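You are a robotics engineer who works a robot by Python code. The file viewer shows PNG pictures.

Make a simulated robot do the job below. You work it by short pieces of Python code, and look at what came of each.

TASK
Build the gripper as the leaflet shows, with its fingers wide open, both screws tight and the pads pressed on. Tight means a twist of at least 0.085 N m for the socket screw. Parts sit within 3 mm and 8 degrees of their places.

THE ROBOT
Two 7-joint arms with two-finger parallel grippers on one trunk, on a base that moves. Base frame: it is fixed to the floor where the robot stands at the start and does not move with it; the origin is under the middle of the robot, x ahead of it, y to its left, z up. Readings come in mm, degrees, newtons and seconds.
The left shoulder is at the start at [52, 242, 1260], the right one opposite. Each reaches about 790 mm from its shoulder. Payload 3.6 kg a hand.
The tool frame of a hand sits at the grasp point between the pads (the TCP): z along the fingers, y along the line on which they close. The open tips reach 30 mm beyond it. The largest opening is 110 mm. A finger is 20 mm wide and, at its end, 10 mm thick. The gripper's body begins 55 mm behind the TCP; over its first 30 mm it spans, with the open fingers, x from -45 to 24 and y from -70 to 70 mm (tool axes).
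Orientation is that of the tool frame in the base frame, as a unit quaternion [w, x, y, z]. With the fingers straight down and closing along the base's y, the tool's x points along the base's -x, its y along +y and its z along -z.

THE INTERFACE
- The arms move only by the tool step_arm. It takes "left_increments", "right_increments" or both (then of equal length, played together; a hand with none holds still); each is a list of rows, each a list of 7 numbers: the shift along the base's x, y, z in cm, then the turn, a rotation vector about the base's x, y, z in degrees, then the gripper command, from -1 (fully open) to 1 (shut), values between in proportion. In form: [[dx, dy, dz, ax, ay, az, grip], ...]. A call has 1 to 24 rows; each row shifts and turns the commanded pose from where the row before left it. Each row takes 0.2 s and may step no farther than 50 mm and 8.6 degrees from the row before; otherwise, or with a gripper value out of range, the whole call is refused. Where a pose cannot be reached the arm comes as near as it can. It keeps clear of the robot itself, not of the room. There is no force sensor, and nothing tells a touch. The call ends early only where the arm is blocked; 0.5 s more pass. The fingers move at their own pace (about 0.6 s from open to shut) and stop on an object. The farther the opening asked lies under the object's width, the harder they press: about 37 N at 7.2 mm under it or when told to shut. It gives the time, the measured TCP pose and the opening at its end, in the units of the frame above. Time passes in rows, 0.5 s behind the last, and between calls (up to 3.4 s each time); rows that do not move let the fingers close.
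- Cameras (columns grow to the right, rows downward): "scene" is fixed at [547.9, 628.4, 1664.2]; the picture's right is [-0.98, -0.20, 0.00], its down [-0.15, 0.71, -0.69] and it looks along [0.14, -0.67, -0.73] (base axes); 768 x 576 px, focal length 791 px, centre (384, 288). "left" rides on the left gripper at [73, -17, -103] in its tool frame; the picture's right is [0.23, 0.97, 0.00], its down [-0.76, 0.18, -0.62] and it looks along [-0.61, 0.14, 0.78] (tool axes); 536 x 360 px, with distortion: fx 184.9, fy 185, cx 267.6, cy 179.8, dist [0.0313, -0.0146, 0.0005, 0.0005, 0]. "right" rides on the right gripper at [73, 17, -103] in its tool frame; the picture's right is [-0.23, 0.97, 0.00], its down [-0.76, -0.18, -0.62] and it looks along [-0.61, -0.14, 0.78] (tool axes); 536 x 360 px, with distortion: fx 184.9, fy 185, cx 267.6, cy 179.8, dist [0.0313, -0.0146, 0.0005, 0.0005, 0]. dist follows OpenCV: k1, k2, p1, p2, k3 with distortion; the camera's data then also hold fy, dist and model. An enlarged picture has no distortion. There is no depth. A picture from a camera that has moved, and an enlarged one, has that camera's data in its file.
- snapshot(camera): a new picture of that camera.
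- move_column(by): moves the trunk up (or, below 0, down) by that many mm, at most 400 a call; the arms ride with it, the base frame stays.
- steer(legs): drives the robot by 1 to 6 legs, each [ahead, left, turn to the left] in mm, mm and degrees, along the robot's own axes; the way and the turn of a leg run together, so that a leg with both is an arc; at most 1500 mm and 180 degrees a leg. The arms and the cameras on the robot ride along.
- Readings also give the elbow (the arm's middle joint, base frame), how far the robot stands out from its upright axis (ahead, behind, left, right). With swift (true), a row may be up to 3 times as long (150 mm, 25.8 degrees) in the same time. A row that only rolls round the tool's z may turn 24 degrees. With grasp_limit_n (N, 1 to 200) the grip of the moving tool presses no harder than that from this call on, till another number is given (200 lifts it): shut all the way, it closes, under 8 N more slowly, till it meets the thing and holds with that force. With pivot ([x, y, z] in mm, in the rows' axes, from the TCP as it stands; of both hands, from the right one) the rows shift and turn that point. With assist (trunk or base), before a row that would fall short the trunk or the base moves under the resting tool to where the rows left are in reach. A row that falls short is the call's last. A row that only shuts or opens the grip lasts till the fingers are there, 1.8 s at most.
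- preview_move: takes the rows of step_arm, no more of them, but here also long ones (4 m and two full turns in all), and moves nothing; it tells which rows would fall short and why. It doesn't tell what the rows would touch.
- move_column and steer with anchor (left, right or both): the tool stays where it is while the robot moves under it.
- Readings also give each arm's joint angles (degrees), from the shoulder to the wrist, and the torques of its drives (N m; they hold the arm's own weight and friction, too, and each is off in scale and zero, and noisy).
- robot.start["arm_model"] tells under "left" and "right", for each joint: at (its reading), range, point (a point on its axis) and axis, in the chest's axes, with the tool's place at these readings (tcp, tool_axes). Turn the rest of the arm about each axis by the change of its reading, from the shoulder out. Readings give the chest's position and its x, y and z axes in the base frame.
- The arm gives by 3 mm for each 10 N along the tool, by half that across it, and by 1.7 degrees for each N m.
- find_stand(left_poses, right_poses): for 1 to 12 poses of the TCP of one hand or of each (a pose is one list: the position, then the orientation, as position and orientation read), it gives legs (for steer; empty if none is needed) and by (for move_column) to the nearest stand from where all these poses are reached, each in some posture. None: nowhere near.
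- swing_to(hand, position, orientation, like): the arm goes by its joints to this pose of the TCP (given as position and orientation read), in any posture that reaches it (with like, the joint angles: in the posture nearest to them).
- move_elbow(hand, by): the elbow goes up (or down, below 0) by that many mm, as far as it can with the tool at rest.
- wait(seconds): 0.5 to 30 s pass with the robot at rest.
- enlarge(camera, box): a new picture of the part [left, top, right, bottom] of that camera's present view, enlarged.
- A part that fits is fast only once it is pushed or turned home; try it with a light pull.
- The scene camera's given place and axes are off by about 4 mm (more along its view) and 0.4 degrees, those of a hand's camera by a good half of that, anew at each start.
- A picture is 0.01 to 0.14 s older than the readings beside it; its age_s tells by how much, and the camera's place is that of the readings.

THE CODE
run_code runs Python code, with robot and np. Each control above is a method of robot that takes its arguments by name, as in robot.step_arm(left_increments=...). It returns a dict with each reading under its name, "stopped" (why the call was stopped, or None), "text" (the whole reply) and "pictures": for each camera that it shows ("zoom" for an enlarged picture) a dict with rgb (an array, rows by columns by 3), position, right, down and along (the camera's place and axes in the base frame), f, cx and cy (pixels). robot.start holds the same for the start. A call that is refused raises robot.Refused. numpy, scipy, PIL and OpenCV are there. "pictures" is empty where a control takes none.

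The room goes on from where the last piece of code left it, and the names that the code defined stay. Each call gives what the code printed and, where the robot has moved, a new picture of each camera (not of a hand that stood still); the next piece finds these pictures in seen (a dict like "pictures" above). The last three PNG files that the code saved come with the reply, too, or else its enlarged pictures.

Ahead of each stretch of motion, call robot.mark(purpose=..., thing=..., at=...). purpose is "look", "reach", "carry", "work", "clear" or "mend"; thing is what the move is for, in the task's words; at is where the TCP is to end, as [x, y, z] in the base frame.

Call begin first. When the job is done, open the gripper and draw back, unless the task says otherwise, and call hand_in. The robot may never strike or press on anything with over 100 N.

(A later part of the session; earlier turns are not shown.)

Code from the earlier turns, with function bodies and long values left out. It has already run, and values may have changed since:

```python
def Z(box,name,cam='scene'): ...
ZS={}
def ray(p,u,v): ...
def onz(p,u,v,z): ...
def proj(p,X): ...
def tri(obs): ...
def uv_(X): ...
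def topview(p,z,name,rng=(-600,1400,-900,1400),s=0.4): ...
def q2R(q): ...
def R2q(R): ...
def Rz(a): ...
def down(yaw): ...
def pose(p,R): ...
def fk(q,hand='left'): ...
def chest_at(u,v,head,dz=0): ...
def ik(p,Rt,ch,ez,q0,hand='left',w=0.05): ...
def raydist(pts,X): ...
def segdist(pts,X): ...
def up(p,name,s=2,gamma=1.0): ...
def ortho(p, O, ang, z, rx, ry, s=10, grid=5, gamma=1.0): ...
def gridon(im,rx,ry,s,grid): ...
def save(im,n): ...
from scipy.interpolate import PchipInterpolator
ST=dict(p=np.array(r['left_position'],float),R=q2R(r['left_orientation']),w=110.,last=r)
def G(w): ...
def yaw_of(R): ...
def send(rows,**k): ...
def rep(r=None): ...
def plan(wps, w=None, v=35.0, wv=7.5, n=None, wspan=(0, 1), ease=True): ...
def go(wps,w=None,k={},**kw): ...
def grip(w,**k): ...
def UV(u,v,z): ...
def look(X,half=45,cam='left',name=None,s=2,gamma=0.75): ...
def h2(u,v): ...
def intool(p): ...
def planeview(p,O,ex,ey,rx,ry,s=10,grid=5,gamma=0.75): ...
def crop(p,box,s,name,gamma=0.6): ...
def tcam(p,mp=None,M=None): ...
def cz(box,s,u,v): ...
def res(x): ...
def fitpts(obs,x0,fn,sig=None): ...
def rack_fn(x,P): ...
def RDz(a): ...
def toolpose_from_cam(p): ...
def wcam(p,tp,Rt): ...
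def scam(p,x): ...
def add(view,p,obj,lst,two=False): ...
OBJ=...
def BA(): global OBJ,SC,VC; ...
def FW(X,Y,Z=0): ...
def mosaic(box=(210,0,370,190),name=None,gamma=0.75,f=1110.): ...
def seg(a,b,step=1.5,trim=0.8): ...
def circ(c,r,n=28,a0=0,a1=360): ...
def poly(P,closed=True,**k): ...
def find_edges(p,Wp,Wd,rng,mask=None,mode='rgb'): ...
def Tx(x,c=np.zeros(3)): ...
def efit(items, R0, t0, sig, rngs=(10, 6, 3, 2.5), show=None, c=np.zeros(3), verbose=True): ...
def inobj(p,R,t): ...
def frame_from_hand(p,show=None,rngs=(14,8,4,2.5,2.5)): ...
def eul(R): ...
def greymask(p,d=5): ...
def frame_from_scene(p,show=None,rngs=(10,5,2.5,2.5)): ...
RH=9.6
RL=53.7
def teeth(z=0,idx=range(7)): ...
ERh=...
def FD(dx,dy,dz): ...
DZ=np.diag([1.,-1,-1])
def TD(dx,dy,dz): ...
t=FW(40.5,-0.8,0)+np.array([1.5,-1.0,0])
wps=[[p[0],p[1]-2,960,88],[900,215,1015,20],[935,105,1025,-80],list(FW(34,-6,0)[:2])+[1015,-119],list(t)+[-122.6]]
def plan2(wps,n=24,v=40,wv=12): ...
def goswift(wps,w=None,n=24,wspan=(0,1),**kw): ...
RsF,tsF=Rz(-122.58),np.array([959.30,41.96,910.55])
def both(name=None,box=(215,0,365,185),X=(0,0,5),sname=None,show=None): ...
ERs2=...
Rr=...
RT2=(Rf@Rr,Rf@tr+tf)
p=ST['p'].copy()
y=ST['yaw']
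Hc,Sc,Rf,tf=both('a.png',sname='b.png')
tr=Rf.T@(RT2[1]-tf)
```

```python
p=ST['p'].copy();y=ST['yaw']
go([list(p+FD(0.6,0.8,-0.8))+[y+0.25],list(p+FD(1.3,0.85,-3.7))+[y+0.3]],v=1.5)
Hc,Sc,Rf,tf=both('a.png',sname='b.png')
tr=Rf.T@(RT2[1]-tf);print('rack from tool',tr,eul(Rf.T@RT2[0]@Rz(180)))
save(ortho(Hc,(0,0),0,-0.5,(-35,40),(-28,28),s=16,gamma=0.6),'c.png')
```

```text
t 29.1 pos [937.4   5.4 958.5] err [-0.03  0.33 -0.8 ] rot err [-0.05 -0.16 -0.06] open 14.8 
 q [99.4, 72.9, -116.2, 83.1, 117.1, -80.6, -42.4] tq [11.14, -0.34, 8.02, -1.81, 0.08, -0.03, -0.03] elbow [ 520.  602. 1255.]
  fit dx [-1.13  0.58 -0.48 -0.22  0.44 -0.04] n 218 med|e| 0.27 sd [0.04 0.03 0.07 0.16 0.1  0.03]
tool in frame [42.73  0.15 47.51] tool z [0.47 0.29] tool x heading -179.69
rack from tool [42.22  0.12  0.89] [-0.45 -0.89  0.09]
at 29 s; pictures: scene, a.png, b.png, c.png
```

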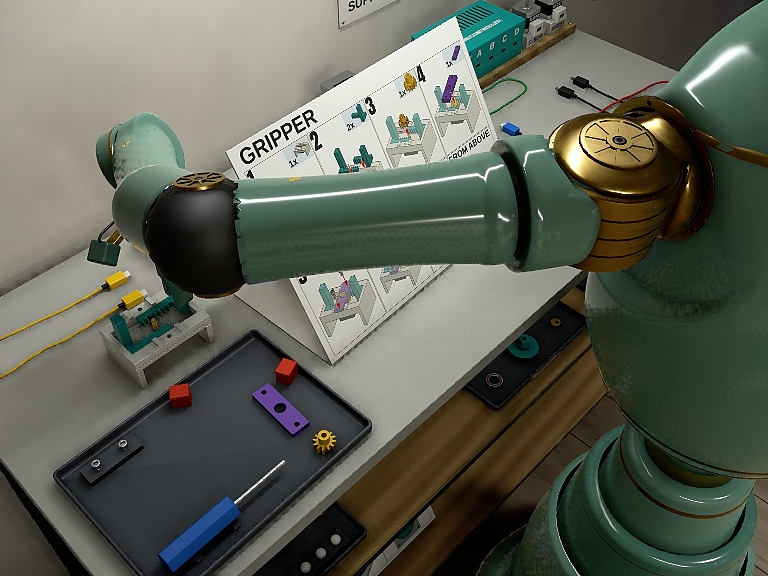

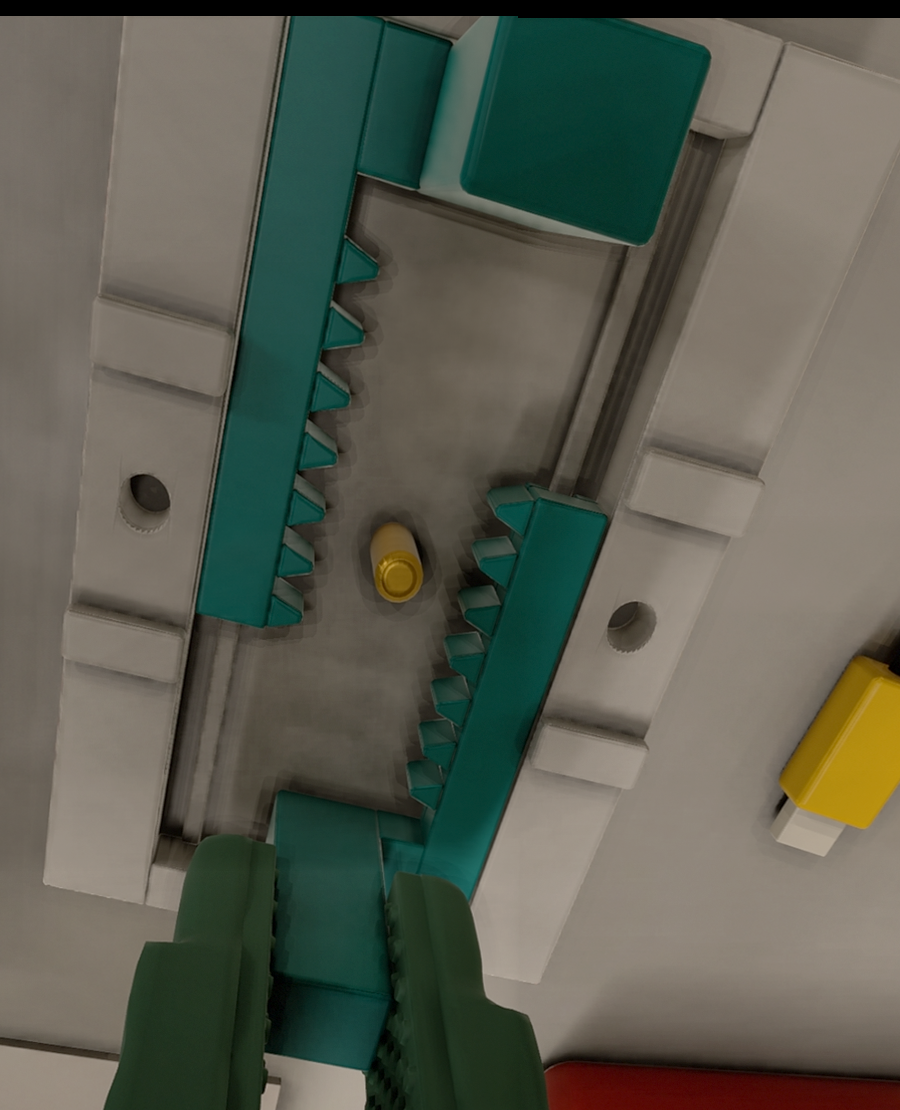

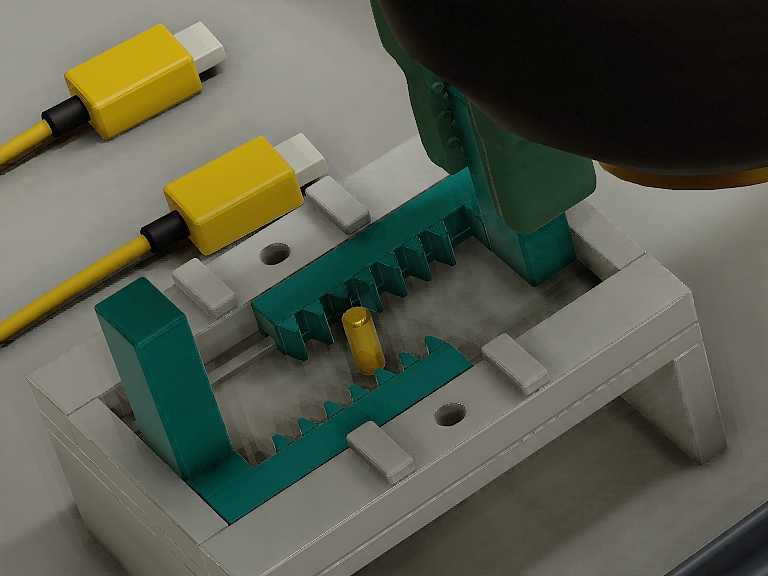

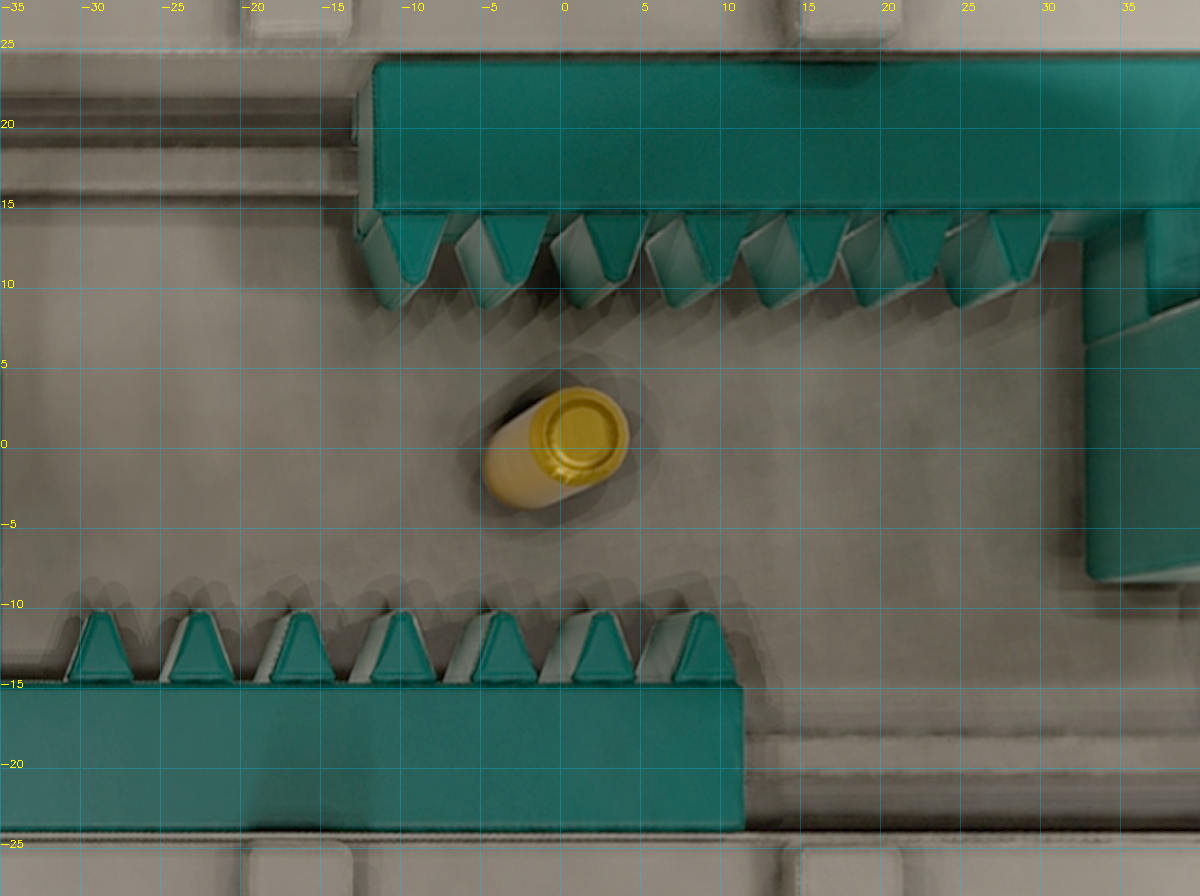

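```python
p=ST['p'].copy();y=ST['yaw']
go([list(p+FD(0.0,-0.1,-1.5))+[y]],n=1)
Hc,Sc,Rf,tf=both()
tr=Rf.T@(RT2[1]-tf);print('rack from tool',tr,eul(Rf.T@RT2[0]@Rz(180)))
save(ortho(Hc,(0,0),0,-0.5,(-35,40),(-28,28),s=16,gamma=0.6),'c.png')
# gear geometry from the scene camera
Sg=scam(ZS['bar'],SC);g=OBJ['gear'];print(g)
save(np.hstack([ortho(Sg,g,-122.58,z,(-18,18),(-18,18),s=18,gamma=0.7) for z in (884.1,872.6)]),'b.png')
```

```text
t 29.4 pos [937.5   5.2 958.3] err [0.15 0.08 0.5 ] rot err [-0.05 -0.16  0.04] open 14.8 
 q [99.2, 72.7, -116.1, 82.8, 117.1, -80.5, -42.5] tq [10.17, -0.05, 7.37, -1.57, 0.21, 0.13, -0.06] elbow [ 521.  599. 1255.]
  fit dx [-1.03  0.63 -0.08 -0.25  0.48 -0.05] n 217 med|e| 0.26 sd [0.04 0.03 0.07 0.15 0.1  0.03]
tool in frame [42.78  0.31 46.93] tool z [0.42 0.32] tool x heading -179.69
rack from tool [42.24  0.3   0.31] [-0.42 -0.84  0.1 ]
[712.85 143.85 884.11   0.  ]
at 29 s; pictures: scene, c.png, b.png
```

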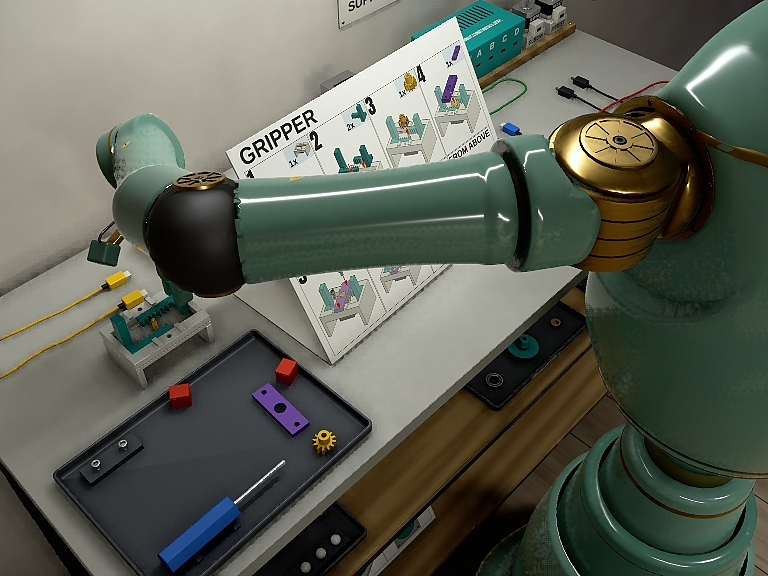

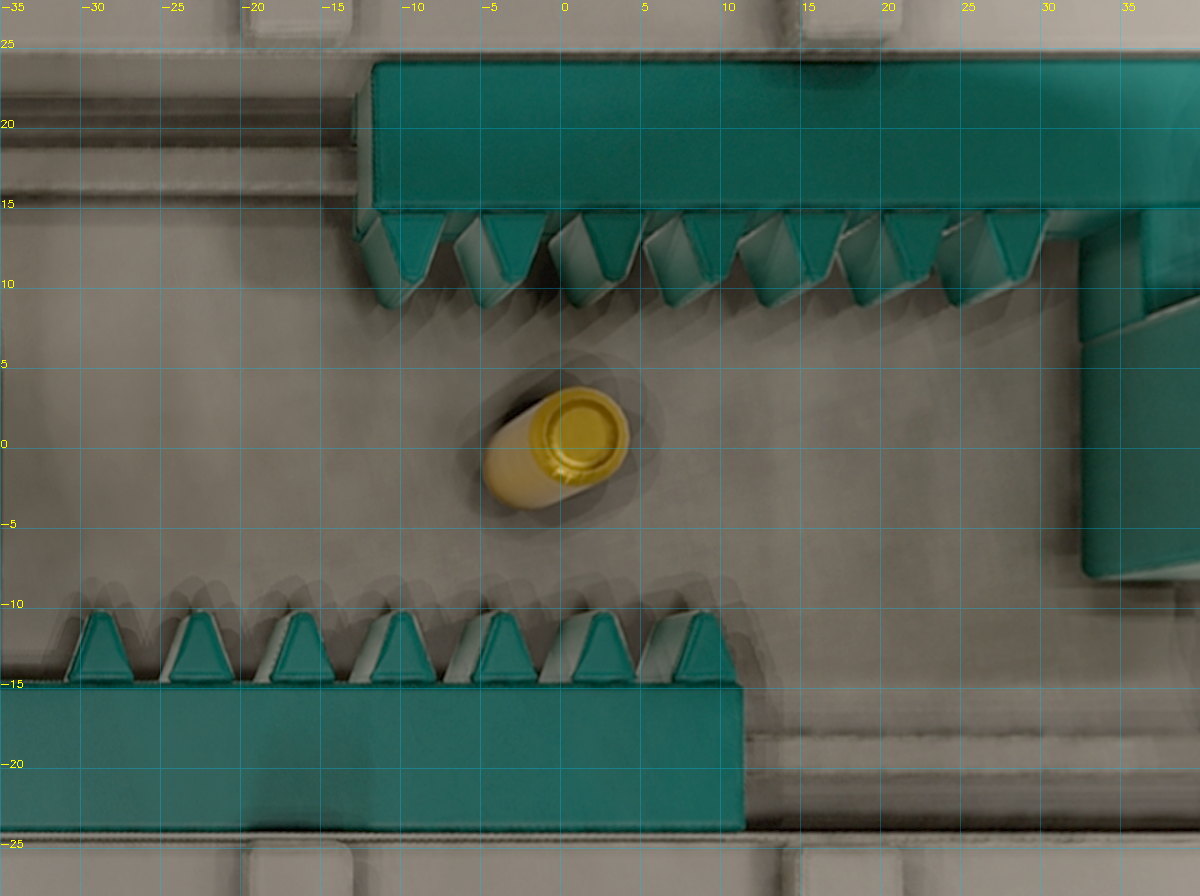

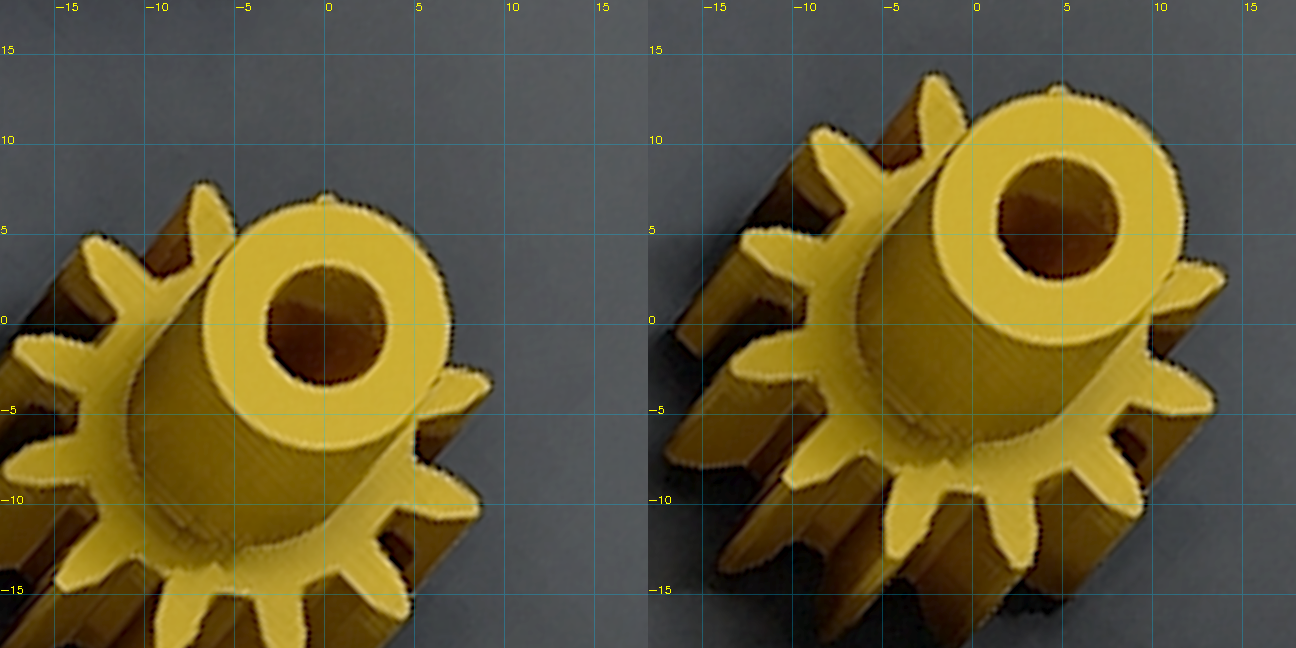

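```python
robot.mark(purpose='clear',thing='second finger rack',at=[937,5,1000])
send([[0,0,0,0,0,0,G(30)]]);ST['w']=30
g=OBJ['gear'][:3]
robot.mark(purpose='reach',thing='gear',at=[float(g[0]),float(g[1]),905.5])
p=ST['p'].copy()
go([[p[0],p[1],995,-122],UV(745,575,1012)+[-100],UV(620,585,995)+[-52],[g[0]+1,g[1]-1,935,-20.7]],30,v=36,wv=8.2)
ZS['G']=mosaic((215,70,330,190),'a.png')
ZS['G_S']=look(FW(0,0,5),64,cam='scene',name='b.png')
```

```text
t 34.4 pos [710.9 143.7 933.3] err [-2.95  0.85 -1.7 ] rot err [0.13 0.09 0.19] open 29.4 
 q [102.0, 119.6, -124.3, 137.6, 91.6, -87.6, 75.4] tq [-0.9, -0.96, 7.23, 1.42, 0.06, 0.06, -0.02] elbow [ 279.  655. 1212.]
at 34 s; pictures: scene, left, a.png, b.png
```

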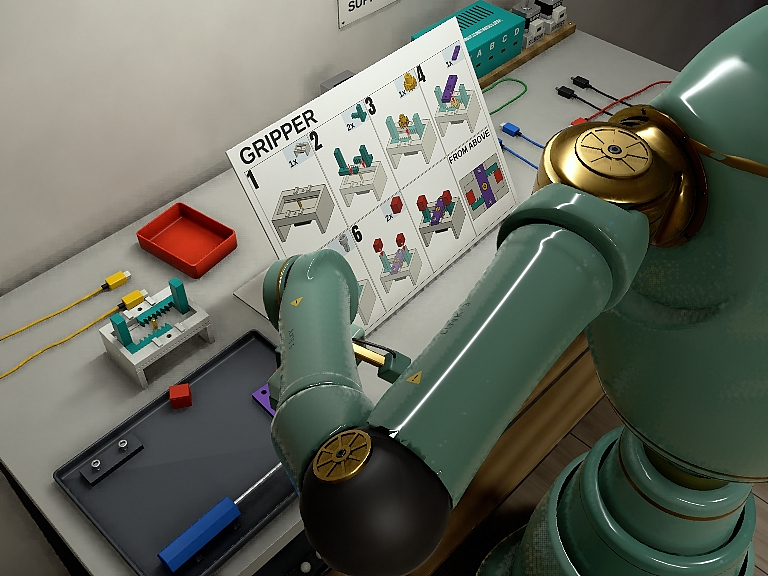

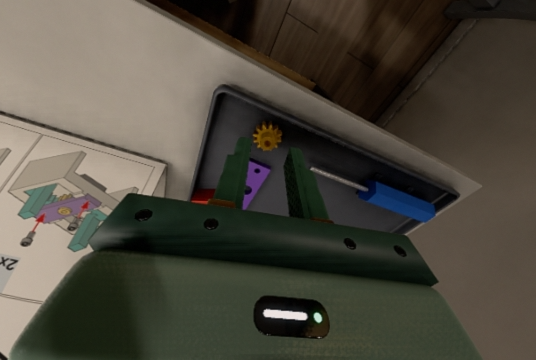

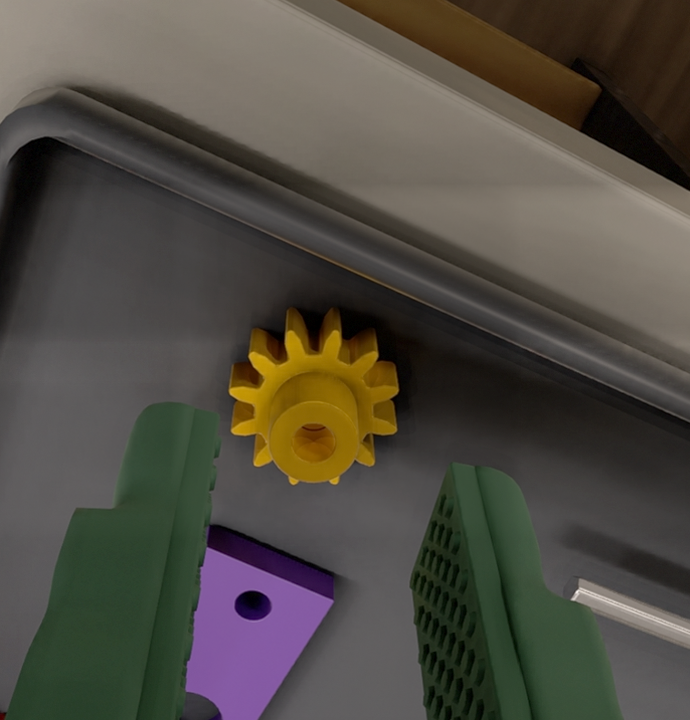

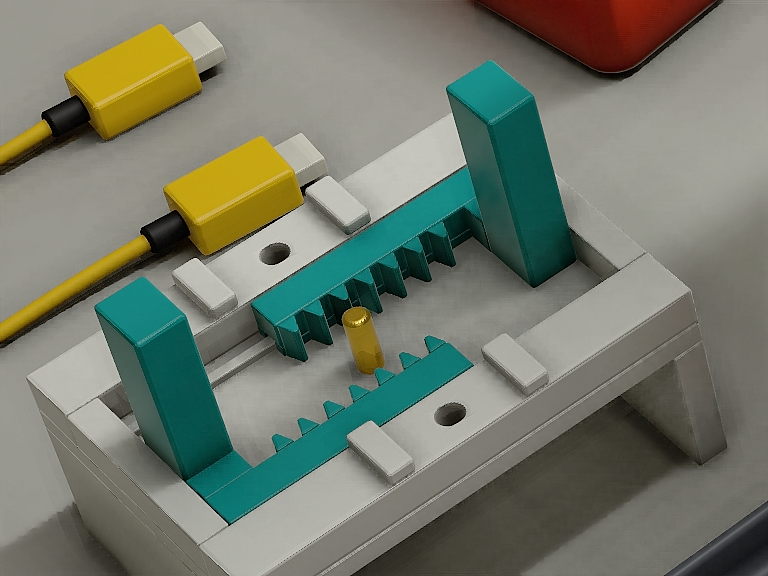

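```python
T=tcam(ZS['G']);print(toolpose_from_cam(ZS['G'])[0])
Td=inobj(T,DZ,np.zeros(3))   # x along tool x, y = -tool y, z up
save(np.hstack([ortho(Td,(0,0),0,z,(-20,20),(-20,20),s=18,gamma=0.6) for z in (-50,-61)]),'a.png')
Sc=inobj(scam(ZS['G_S'],SC),RsF,tsF);save(ortho(Sc,(0,0),0,-0.5,(-52,52),(-28,28),s=14,gamma=0.7),'b.png')
```

```text
[711.84 145.29 933.72]
at 34 s; pictures: a.png, b.png
```

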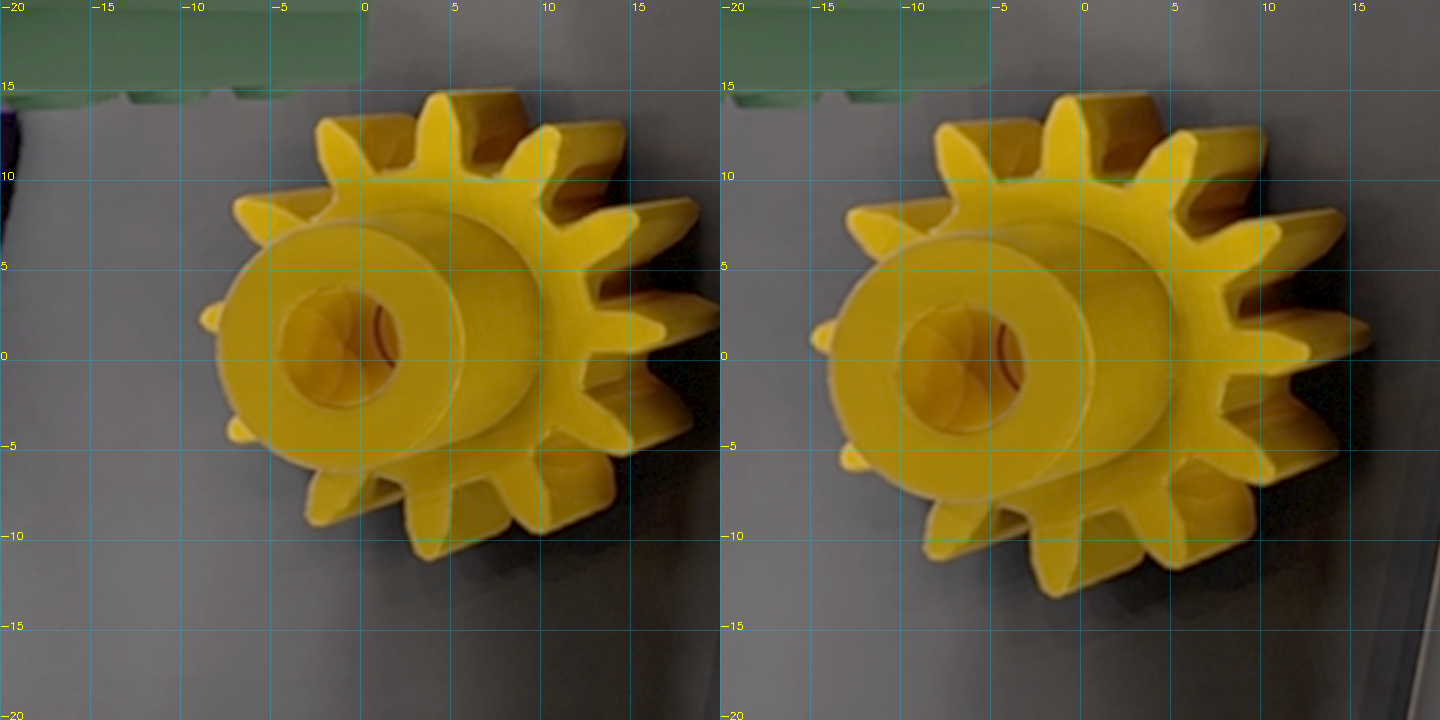

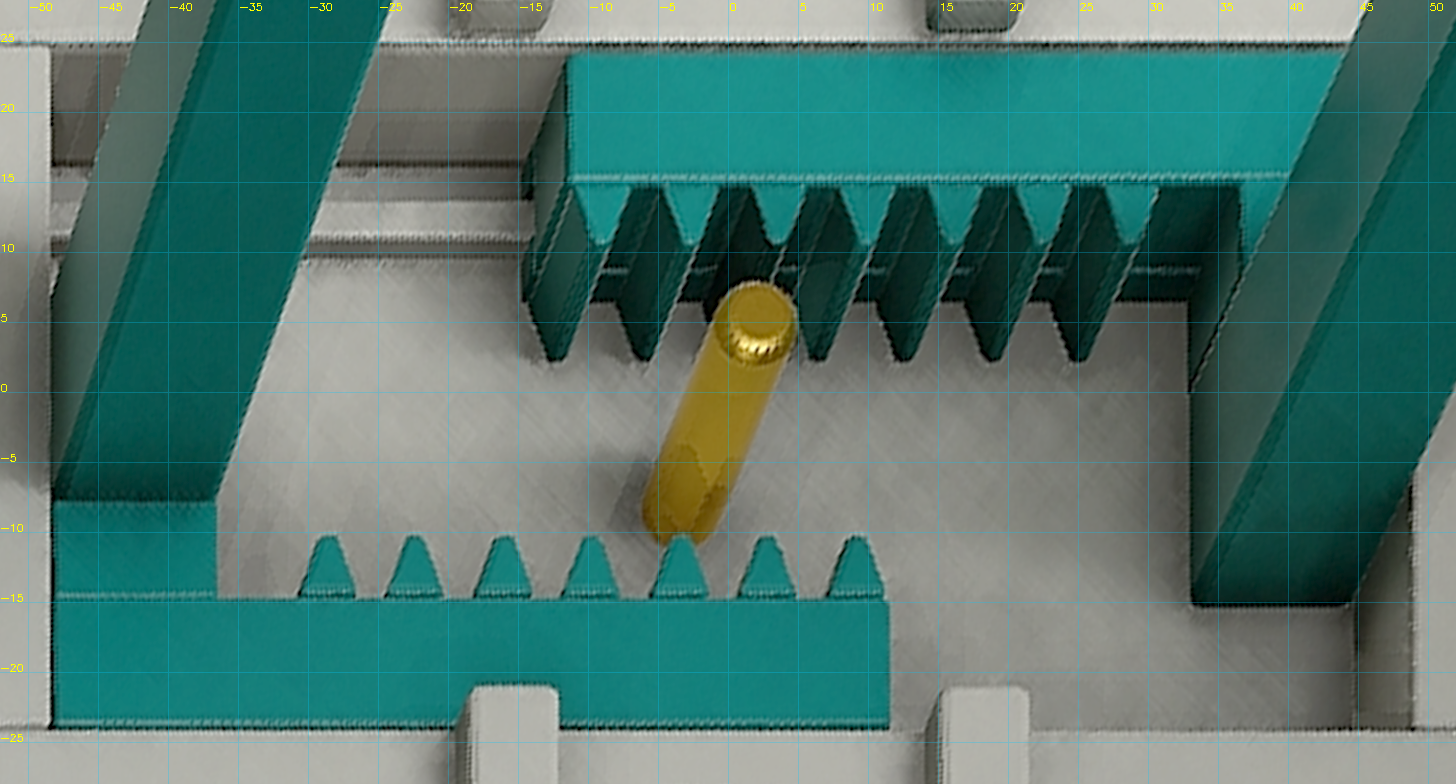

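```python
p=ST['p'].copy();y=ST['yaw']
go([list(p+TD(-1.1,-0.75,15))+[y],list(p+TD(-1.1,-0.75,28.3))+[y]],v=12)
grip(0)
ZS['H']=mosaic((225,90,320,190),'a.png')
Td=inobj(tcam(ZS['H']),DZ,np.zeros(3));save(np.hstack([ortho(Td,(0,0),0,z,(-20,20),(-20,20),s=18,gamma=0.6) for z in (-21.7,-32.7)]),'b.png')
```

```text
t 35.4 pos [713.6 141.9 905.1] err [-1.01  0.14 -1.6 ] rot err [0.15 0.2  0.08] open 29.4 
 q [98.7, 113.5, -130.5, 133.3, 83.1, -76.6, 75.6] tq [0.65, 0.75, 6.32, 1.4, 0.2, -0.2, -0.05] elbow [ 305.  660. 1233.]
t 35.9 pos [714.  141.  905.6] err [-0.61 -0.76 -1.1 ] rot err [0.17 0.32 0.08] open 13.1 
 q [98.7, 113.5, -130.3, 133.4, 83.4, -76.8, 75.6] tq [0.3, -0.08, 6.07, 1.04, 0.07, -0.07, -0.01] elbow [ 305.  660. 1233.]
at 36 s; pictures: scene, left, a.png, b.png
```

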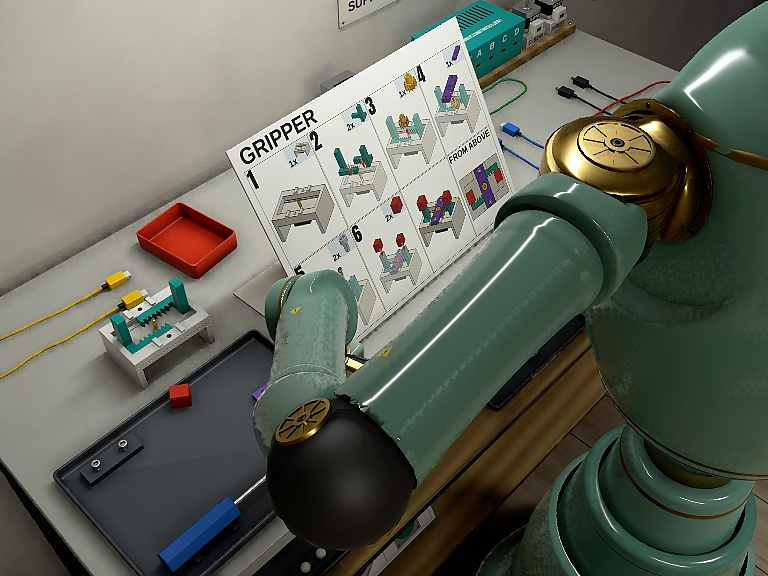

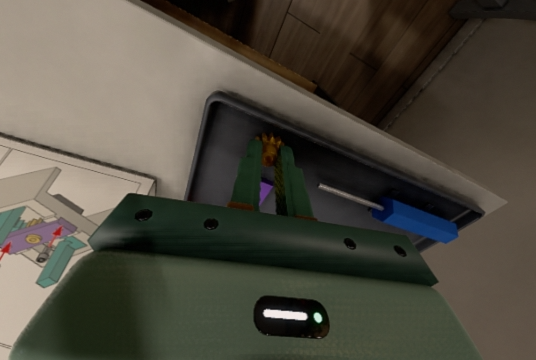

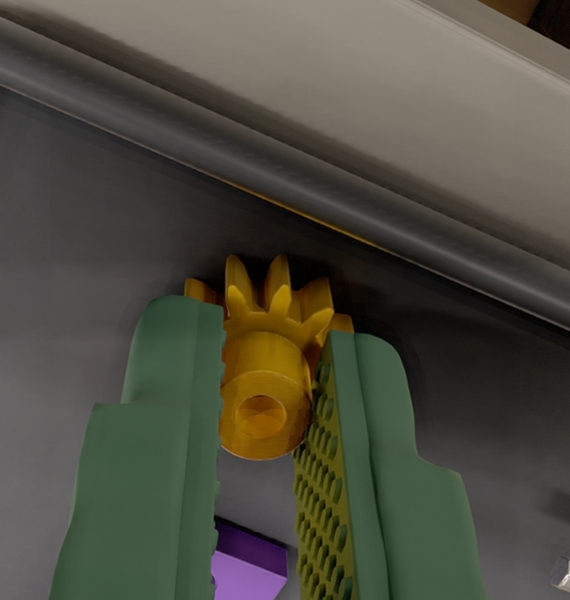

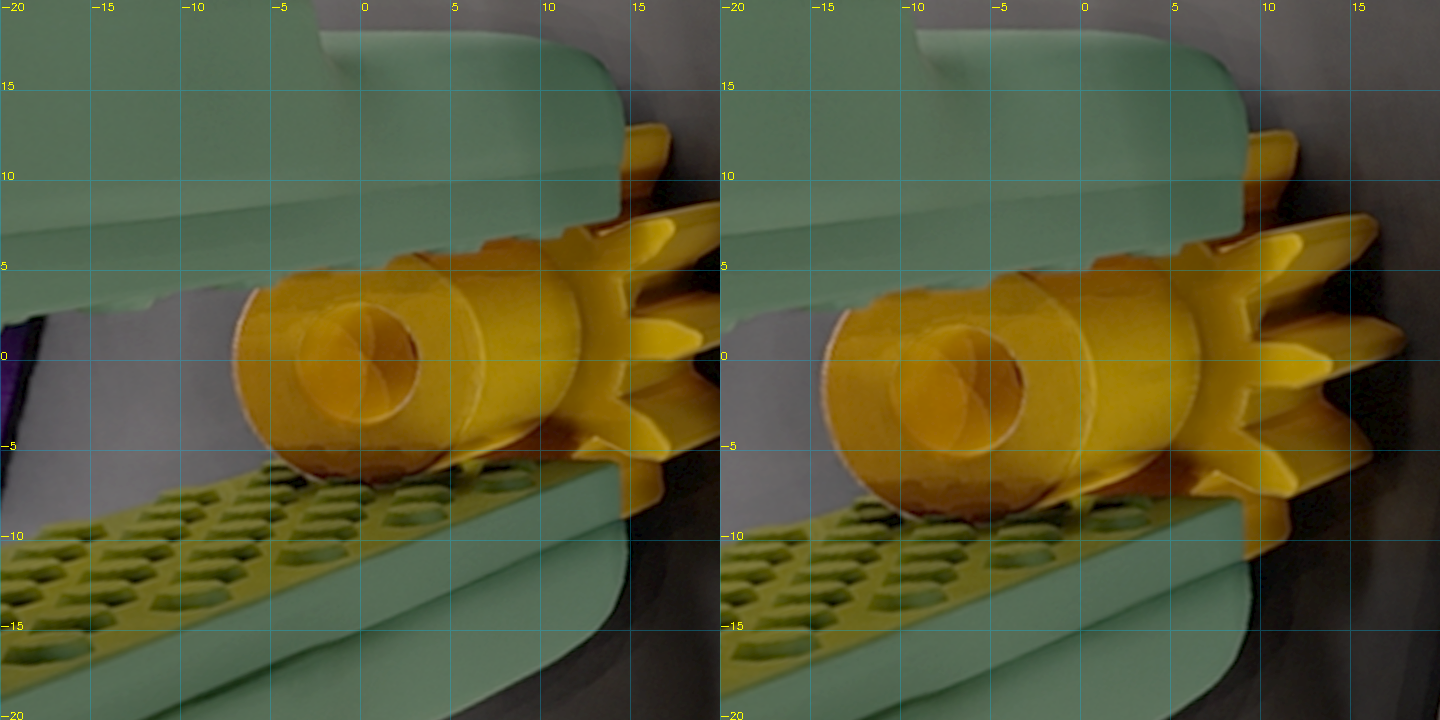

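```python
t=FW(0,0,52)+np.array([1.0,-0.8,0.7]);p=ST['p'].copy()
robot.mark(purpose='carry',thing='gear',at=[float(t[0]),float(t[1]),943])
go([[p[0]+3,p[1]+1,935,-21],UV(630,565,985)+[-27],list(FW(0,-25,72))+[-32],list(t)+[-32.6]],v=32)
Hc,Sc,Rf,tf=both('a.png',box=(200,40,350,185),sname='b.png',show='c.png')
```

```text
t 38.9 pos [959.6  40.6 960.3] err [-0.67 -0.55 -2.95] rot err [-0.25 -0.05  0.19] open 13.1 
 q [93.5, 76.5, -107.4, 78.8, 117.8, -84.1, 41.5] tq [11.18, 2.05, 7.96, -1.38, 0.13, -0.13, 0.01] elbow [ 506.  612. 1242.]
  fit dx [ 0.61  0.19  0.61 -0.39 -0.31  0.13] n 188 med|e| 0.25 sd [0.04 0.04 0.08 0.12 0.14 0.05]
tool in frame [ 0.16 -1.05 49.76] tool z [-0.17  0.6 ] tool x heading -89.88
at 39 s; pictures: scene, left, a.png, b.png, c.png
```

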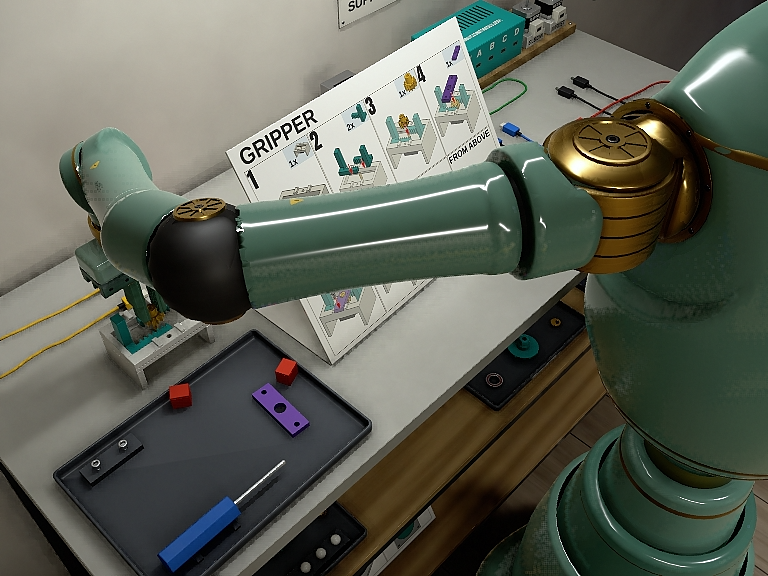

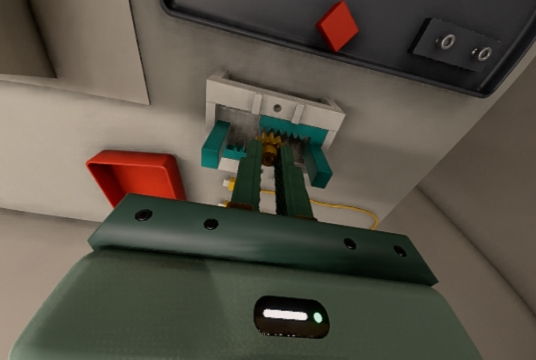

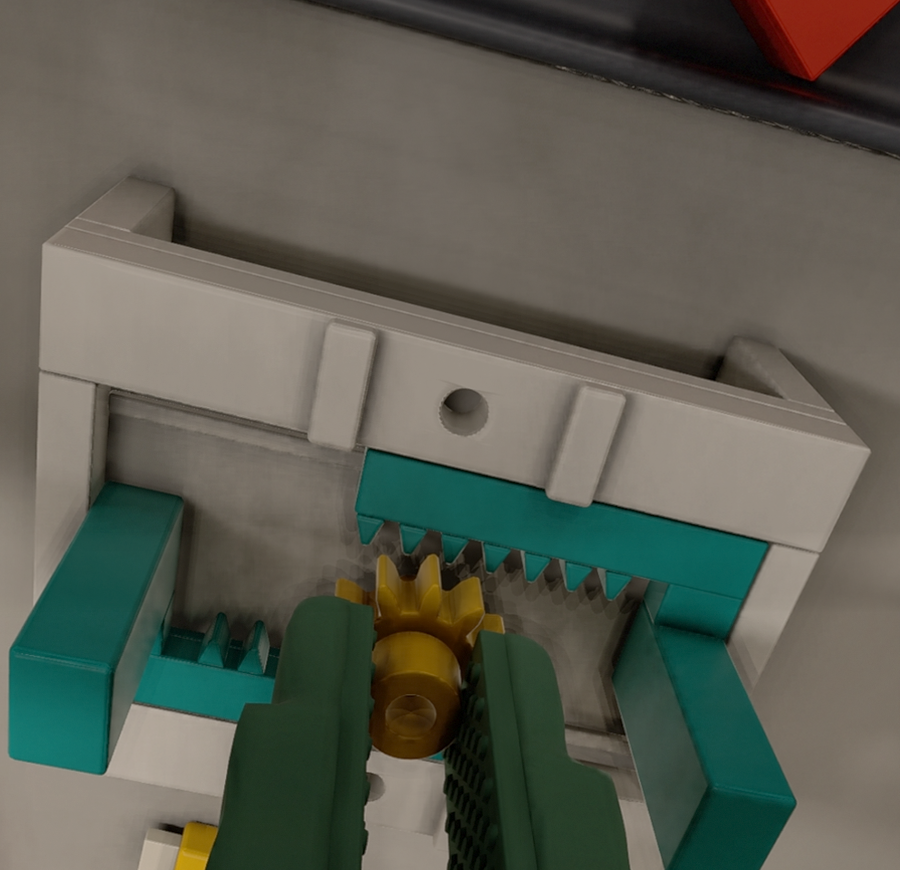

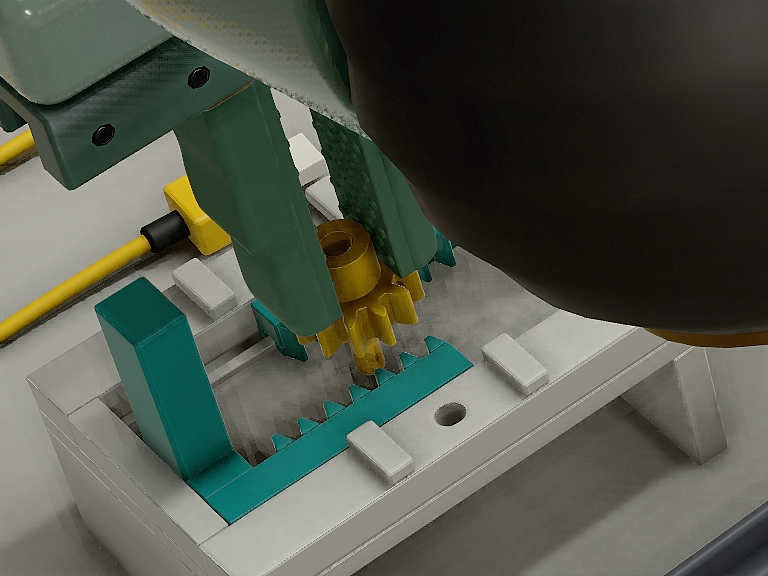

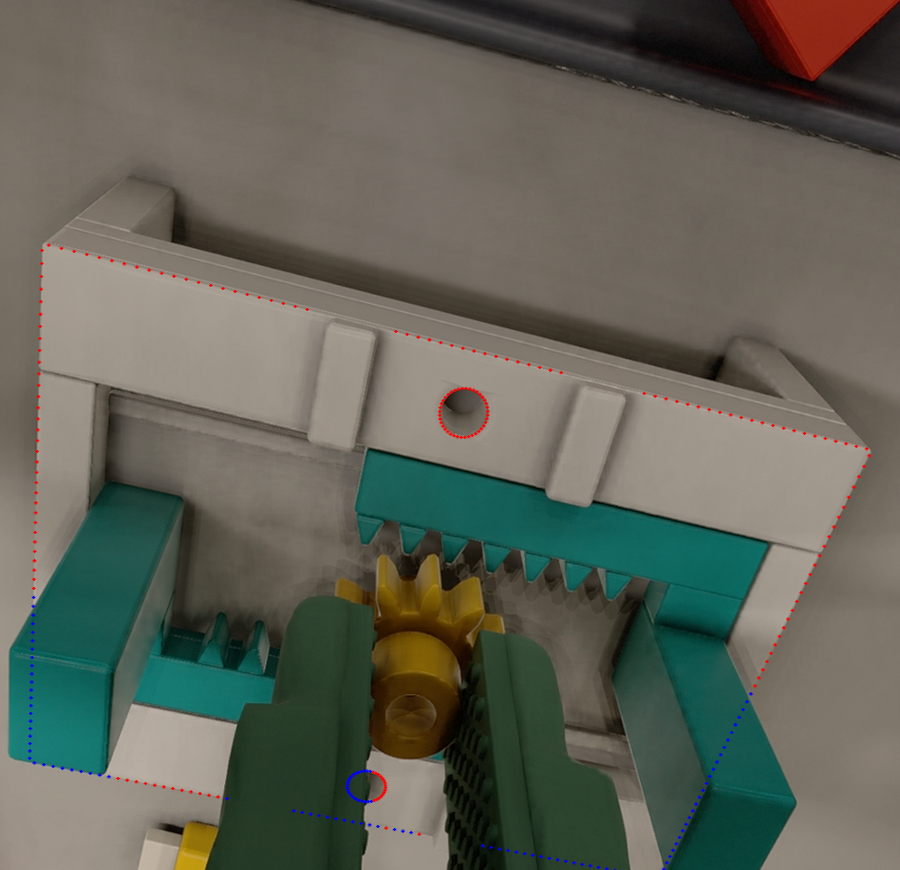

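```python
for z in (21.7,32.7,42.5): print(Rf.T@(np.array([-0.15,0.2,z])-tf))
save(np.vstack([np.hstack([ortho(c,(0,0),0,z,(-18,18),(-18,12),s=18,gamma=0.6) for z in (28.05,17.05)]) for c in (Hc,Sc)]),'a.png')
```

```text
[-0.1  -0.67 28.07]
[-0.14 -0.56 17.07]
[-0.16 -0.45  7.27]
at 39 s; pictures: a.png
```

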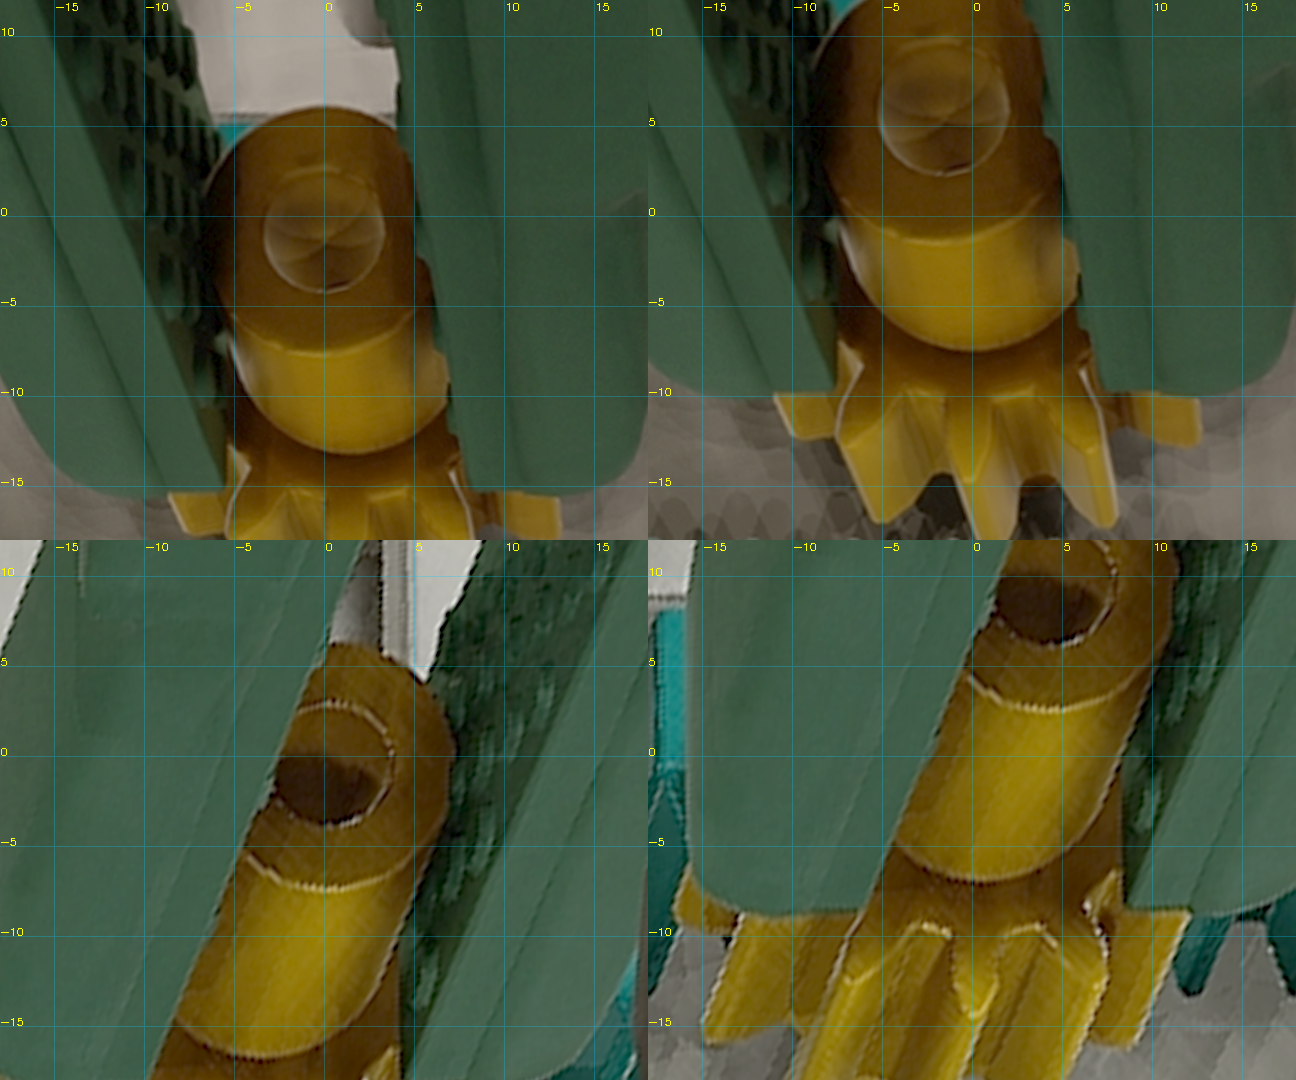

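```python
p=ST['p'].copy();y=ST['yaw']
go([list(p+FD(0.05,0.7,-1.2))+[y],list(p+FD(0.05,0.7,-10.5))+[y]],v=2.5)
Hc,Sc,Rf,tf=both('a.png',box=(200,70,350,185),sname='b.png')
for z in (21.7,42.5): print(Rf.T@(np.array([-0.15,0.2,z])-tf))
```

```text
t 40.5 pos [961.1  40.8 952.1] err [ 0.27  0.07 -0.65] rot err [-0.25 -0.05  0.19] open 13.1 
 q [95.4, 75.2, -112.0, 77.5, 118.2, -81.2, 40.0] tq [10.47, 1.08, 8.11, -1.38, 0.11, 0.07, 0.03] elbow [ 507.  611. 1246.]
  fit dx [ 0.68 -1.01  0.76 -0.08 -0.05  0.01] n 133 med|e| 0.05 sd [0.06 0.04 0.1  0.19 0.21 0.06]
tool in frame [-0.12  2.65 40.42] tool z [-0.03  0.34] tool x heading -89.79
[-0.33  2.93 18.72]
[-0.35  3.06 -2.08]
at 41 s; pictures: scene, left, a.png, b.png
```

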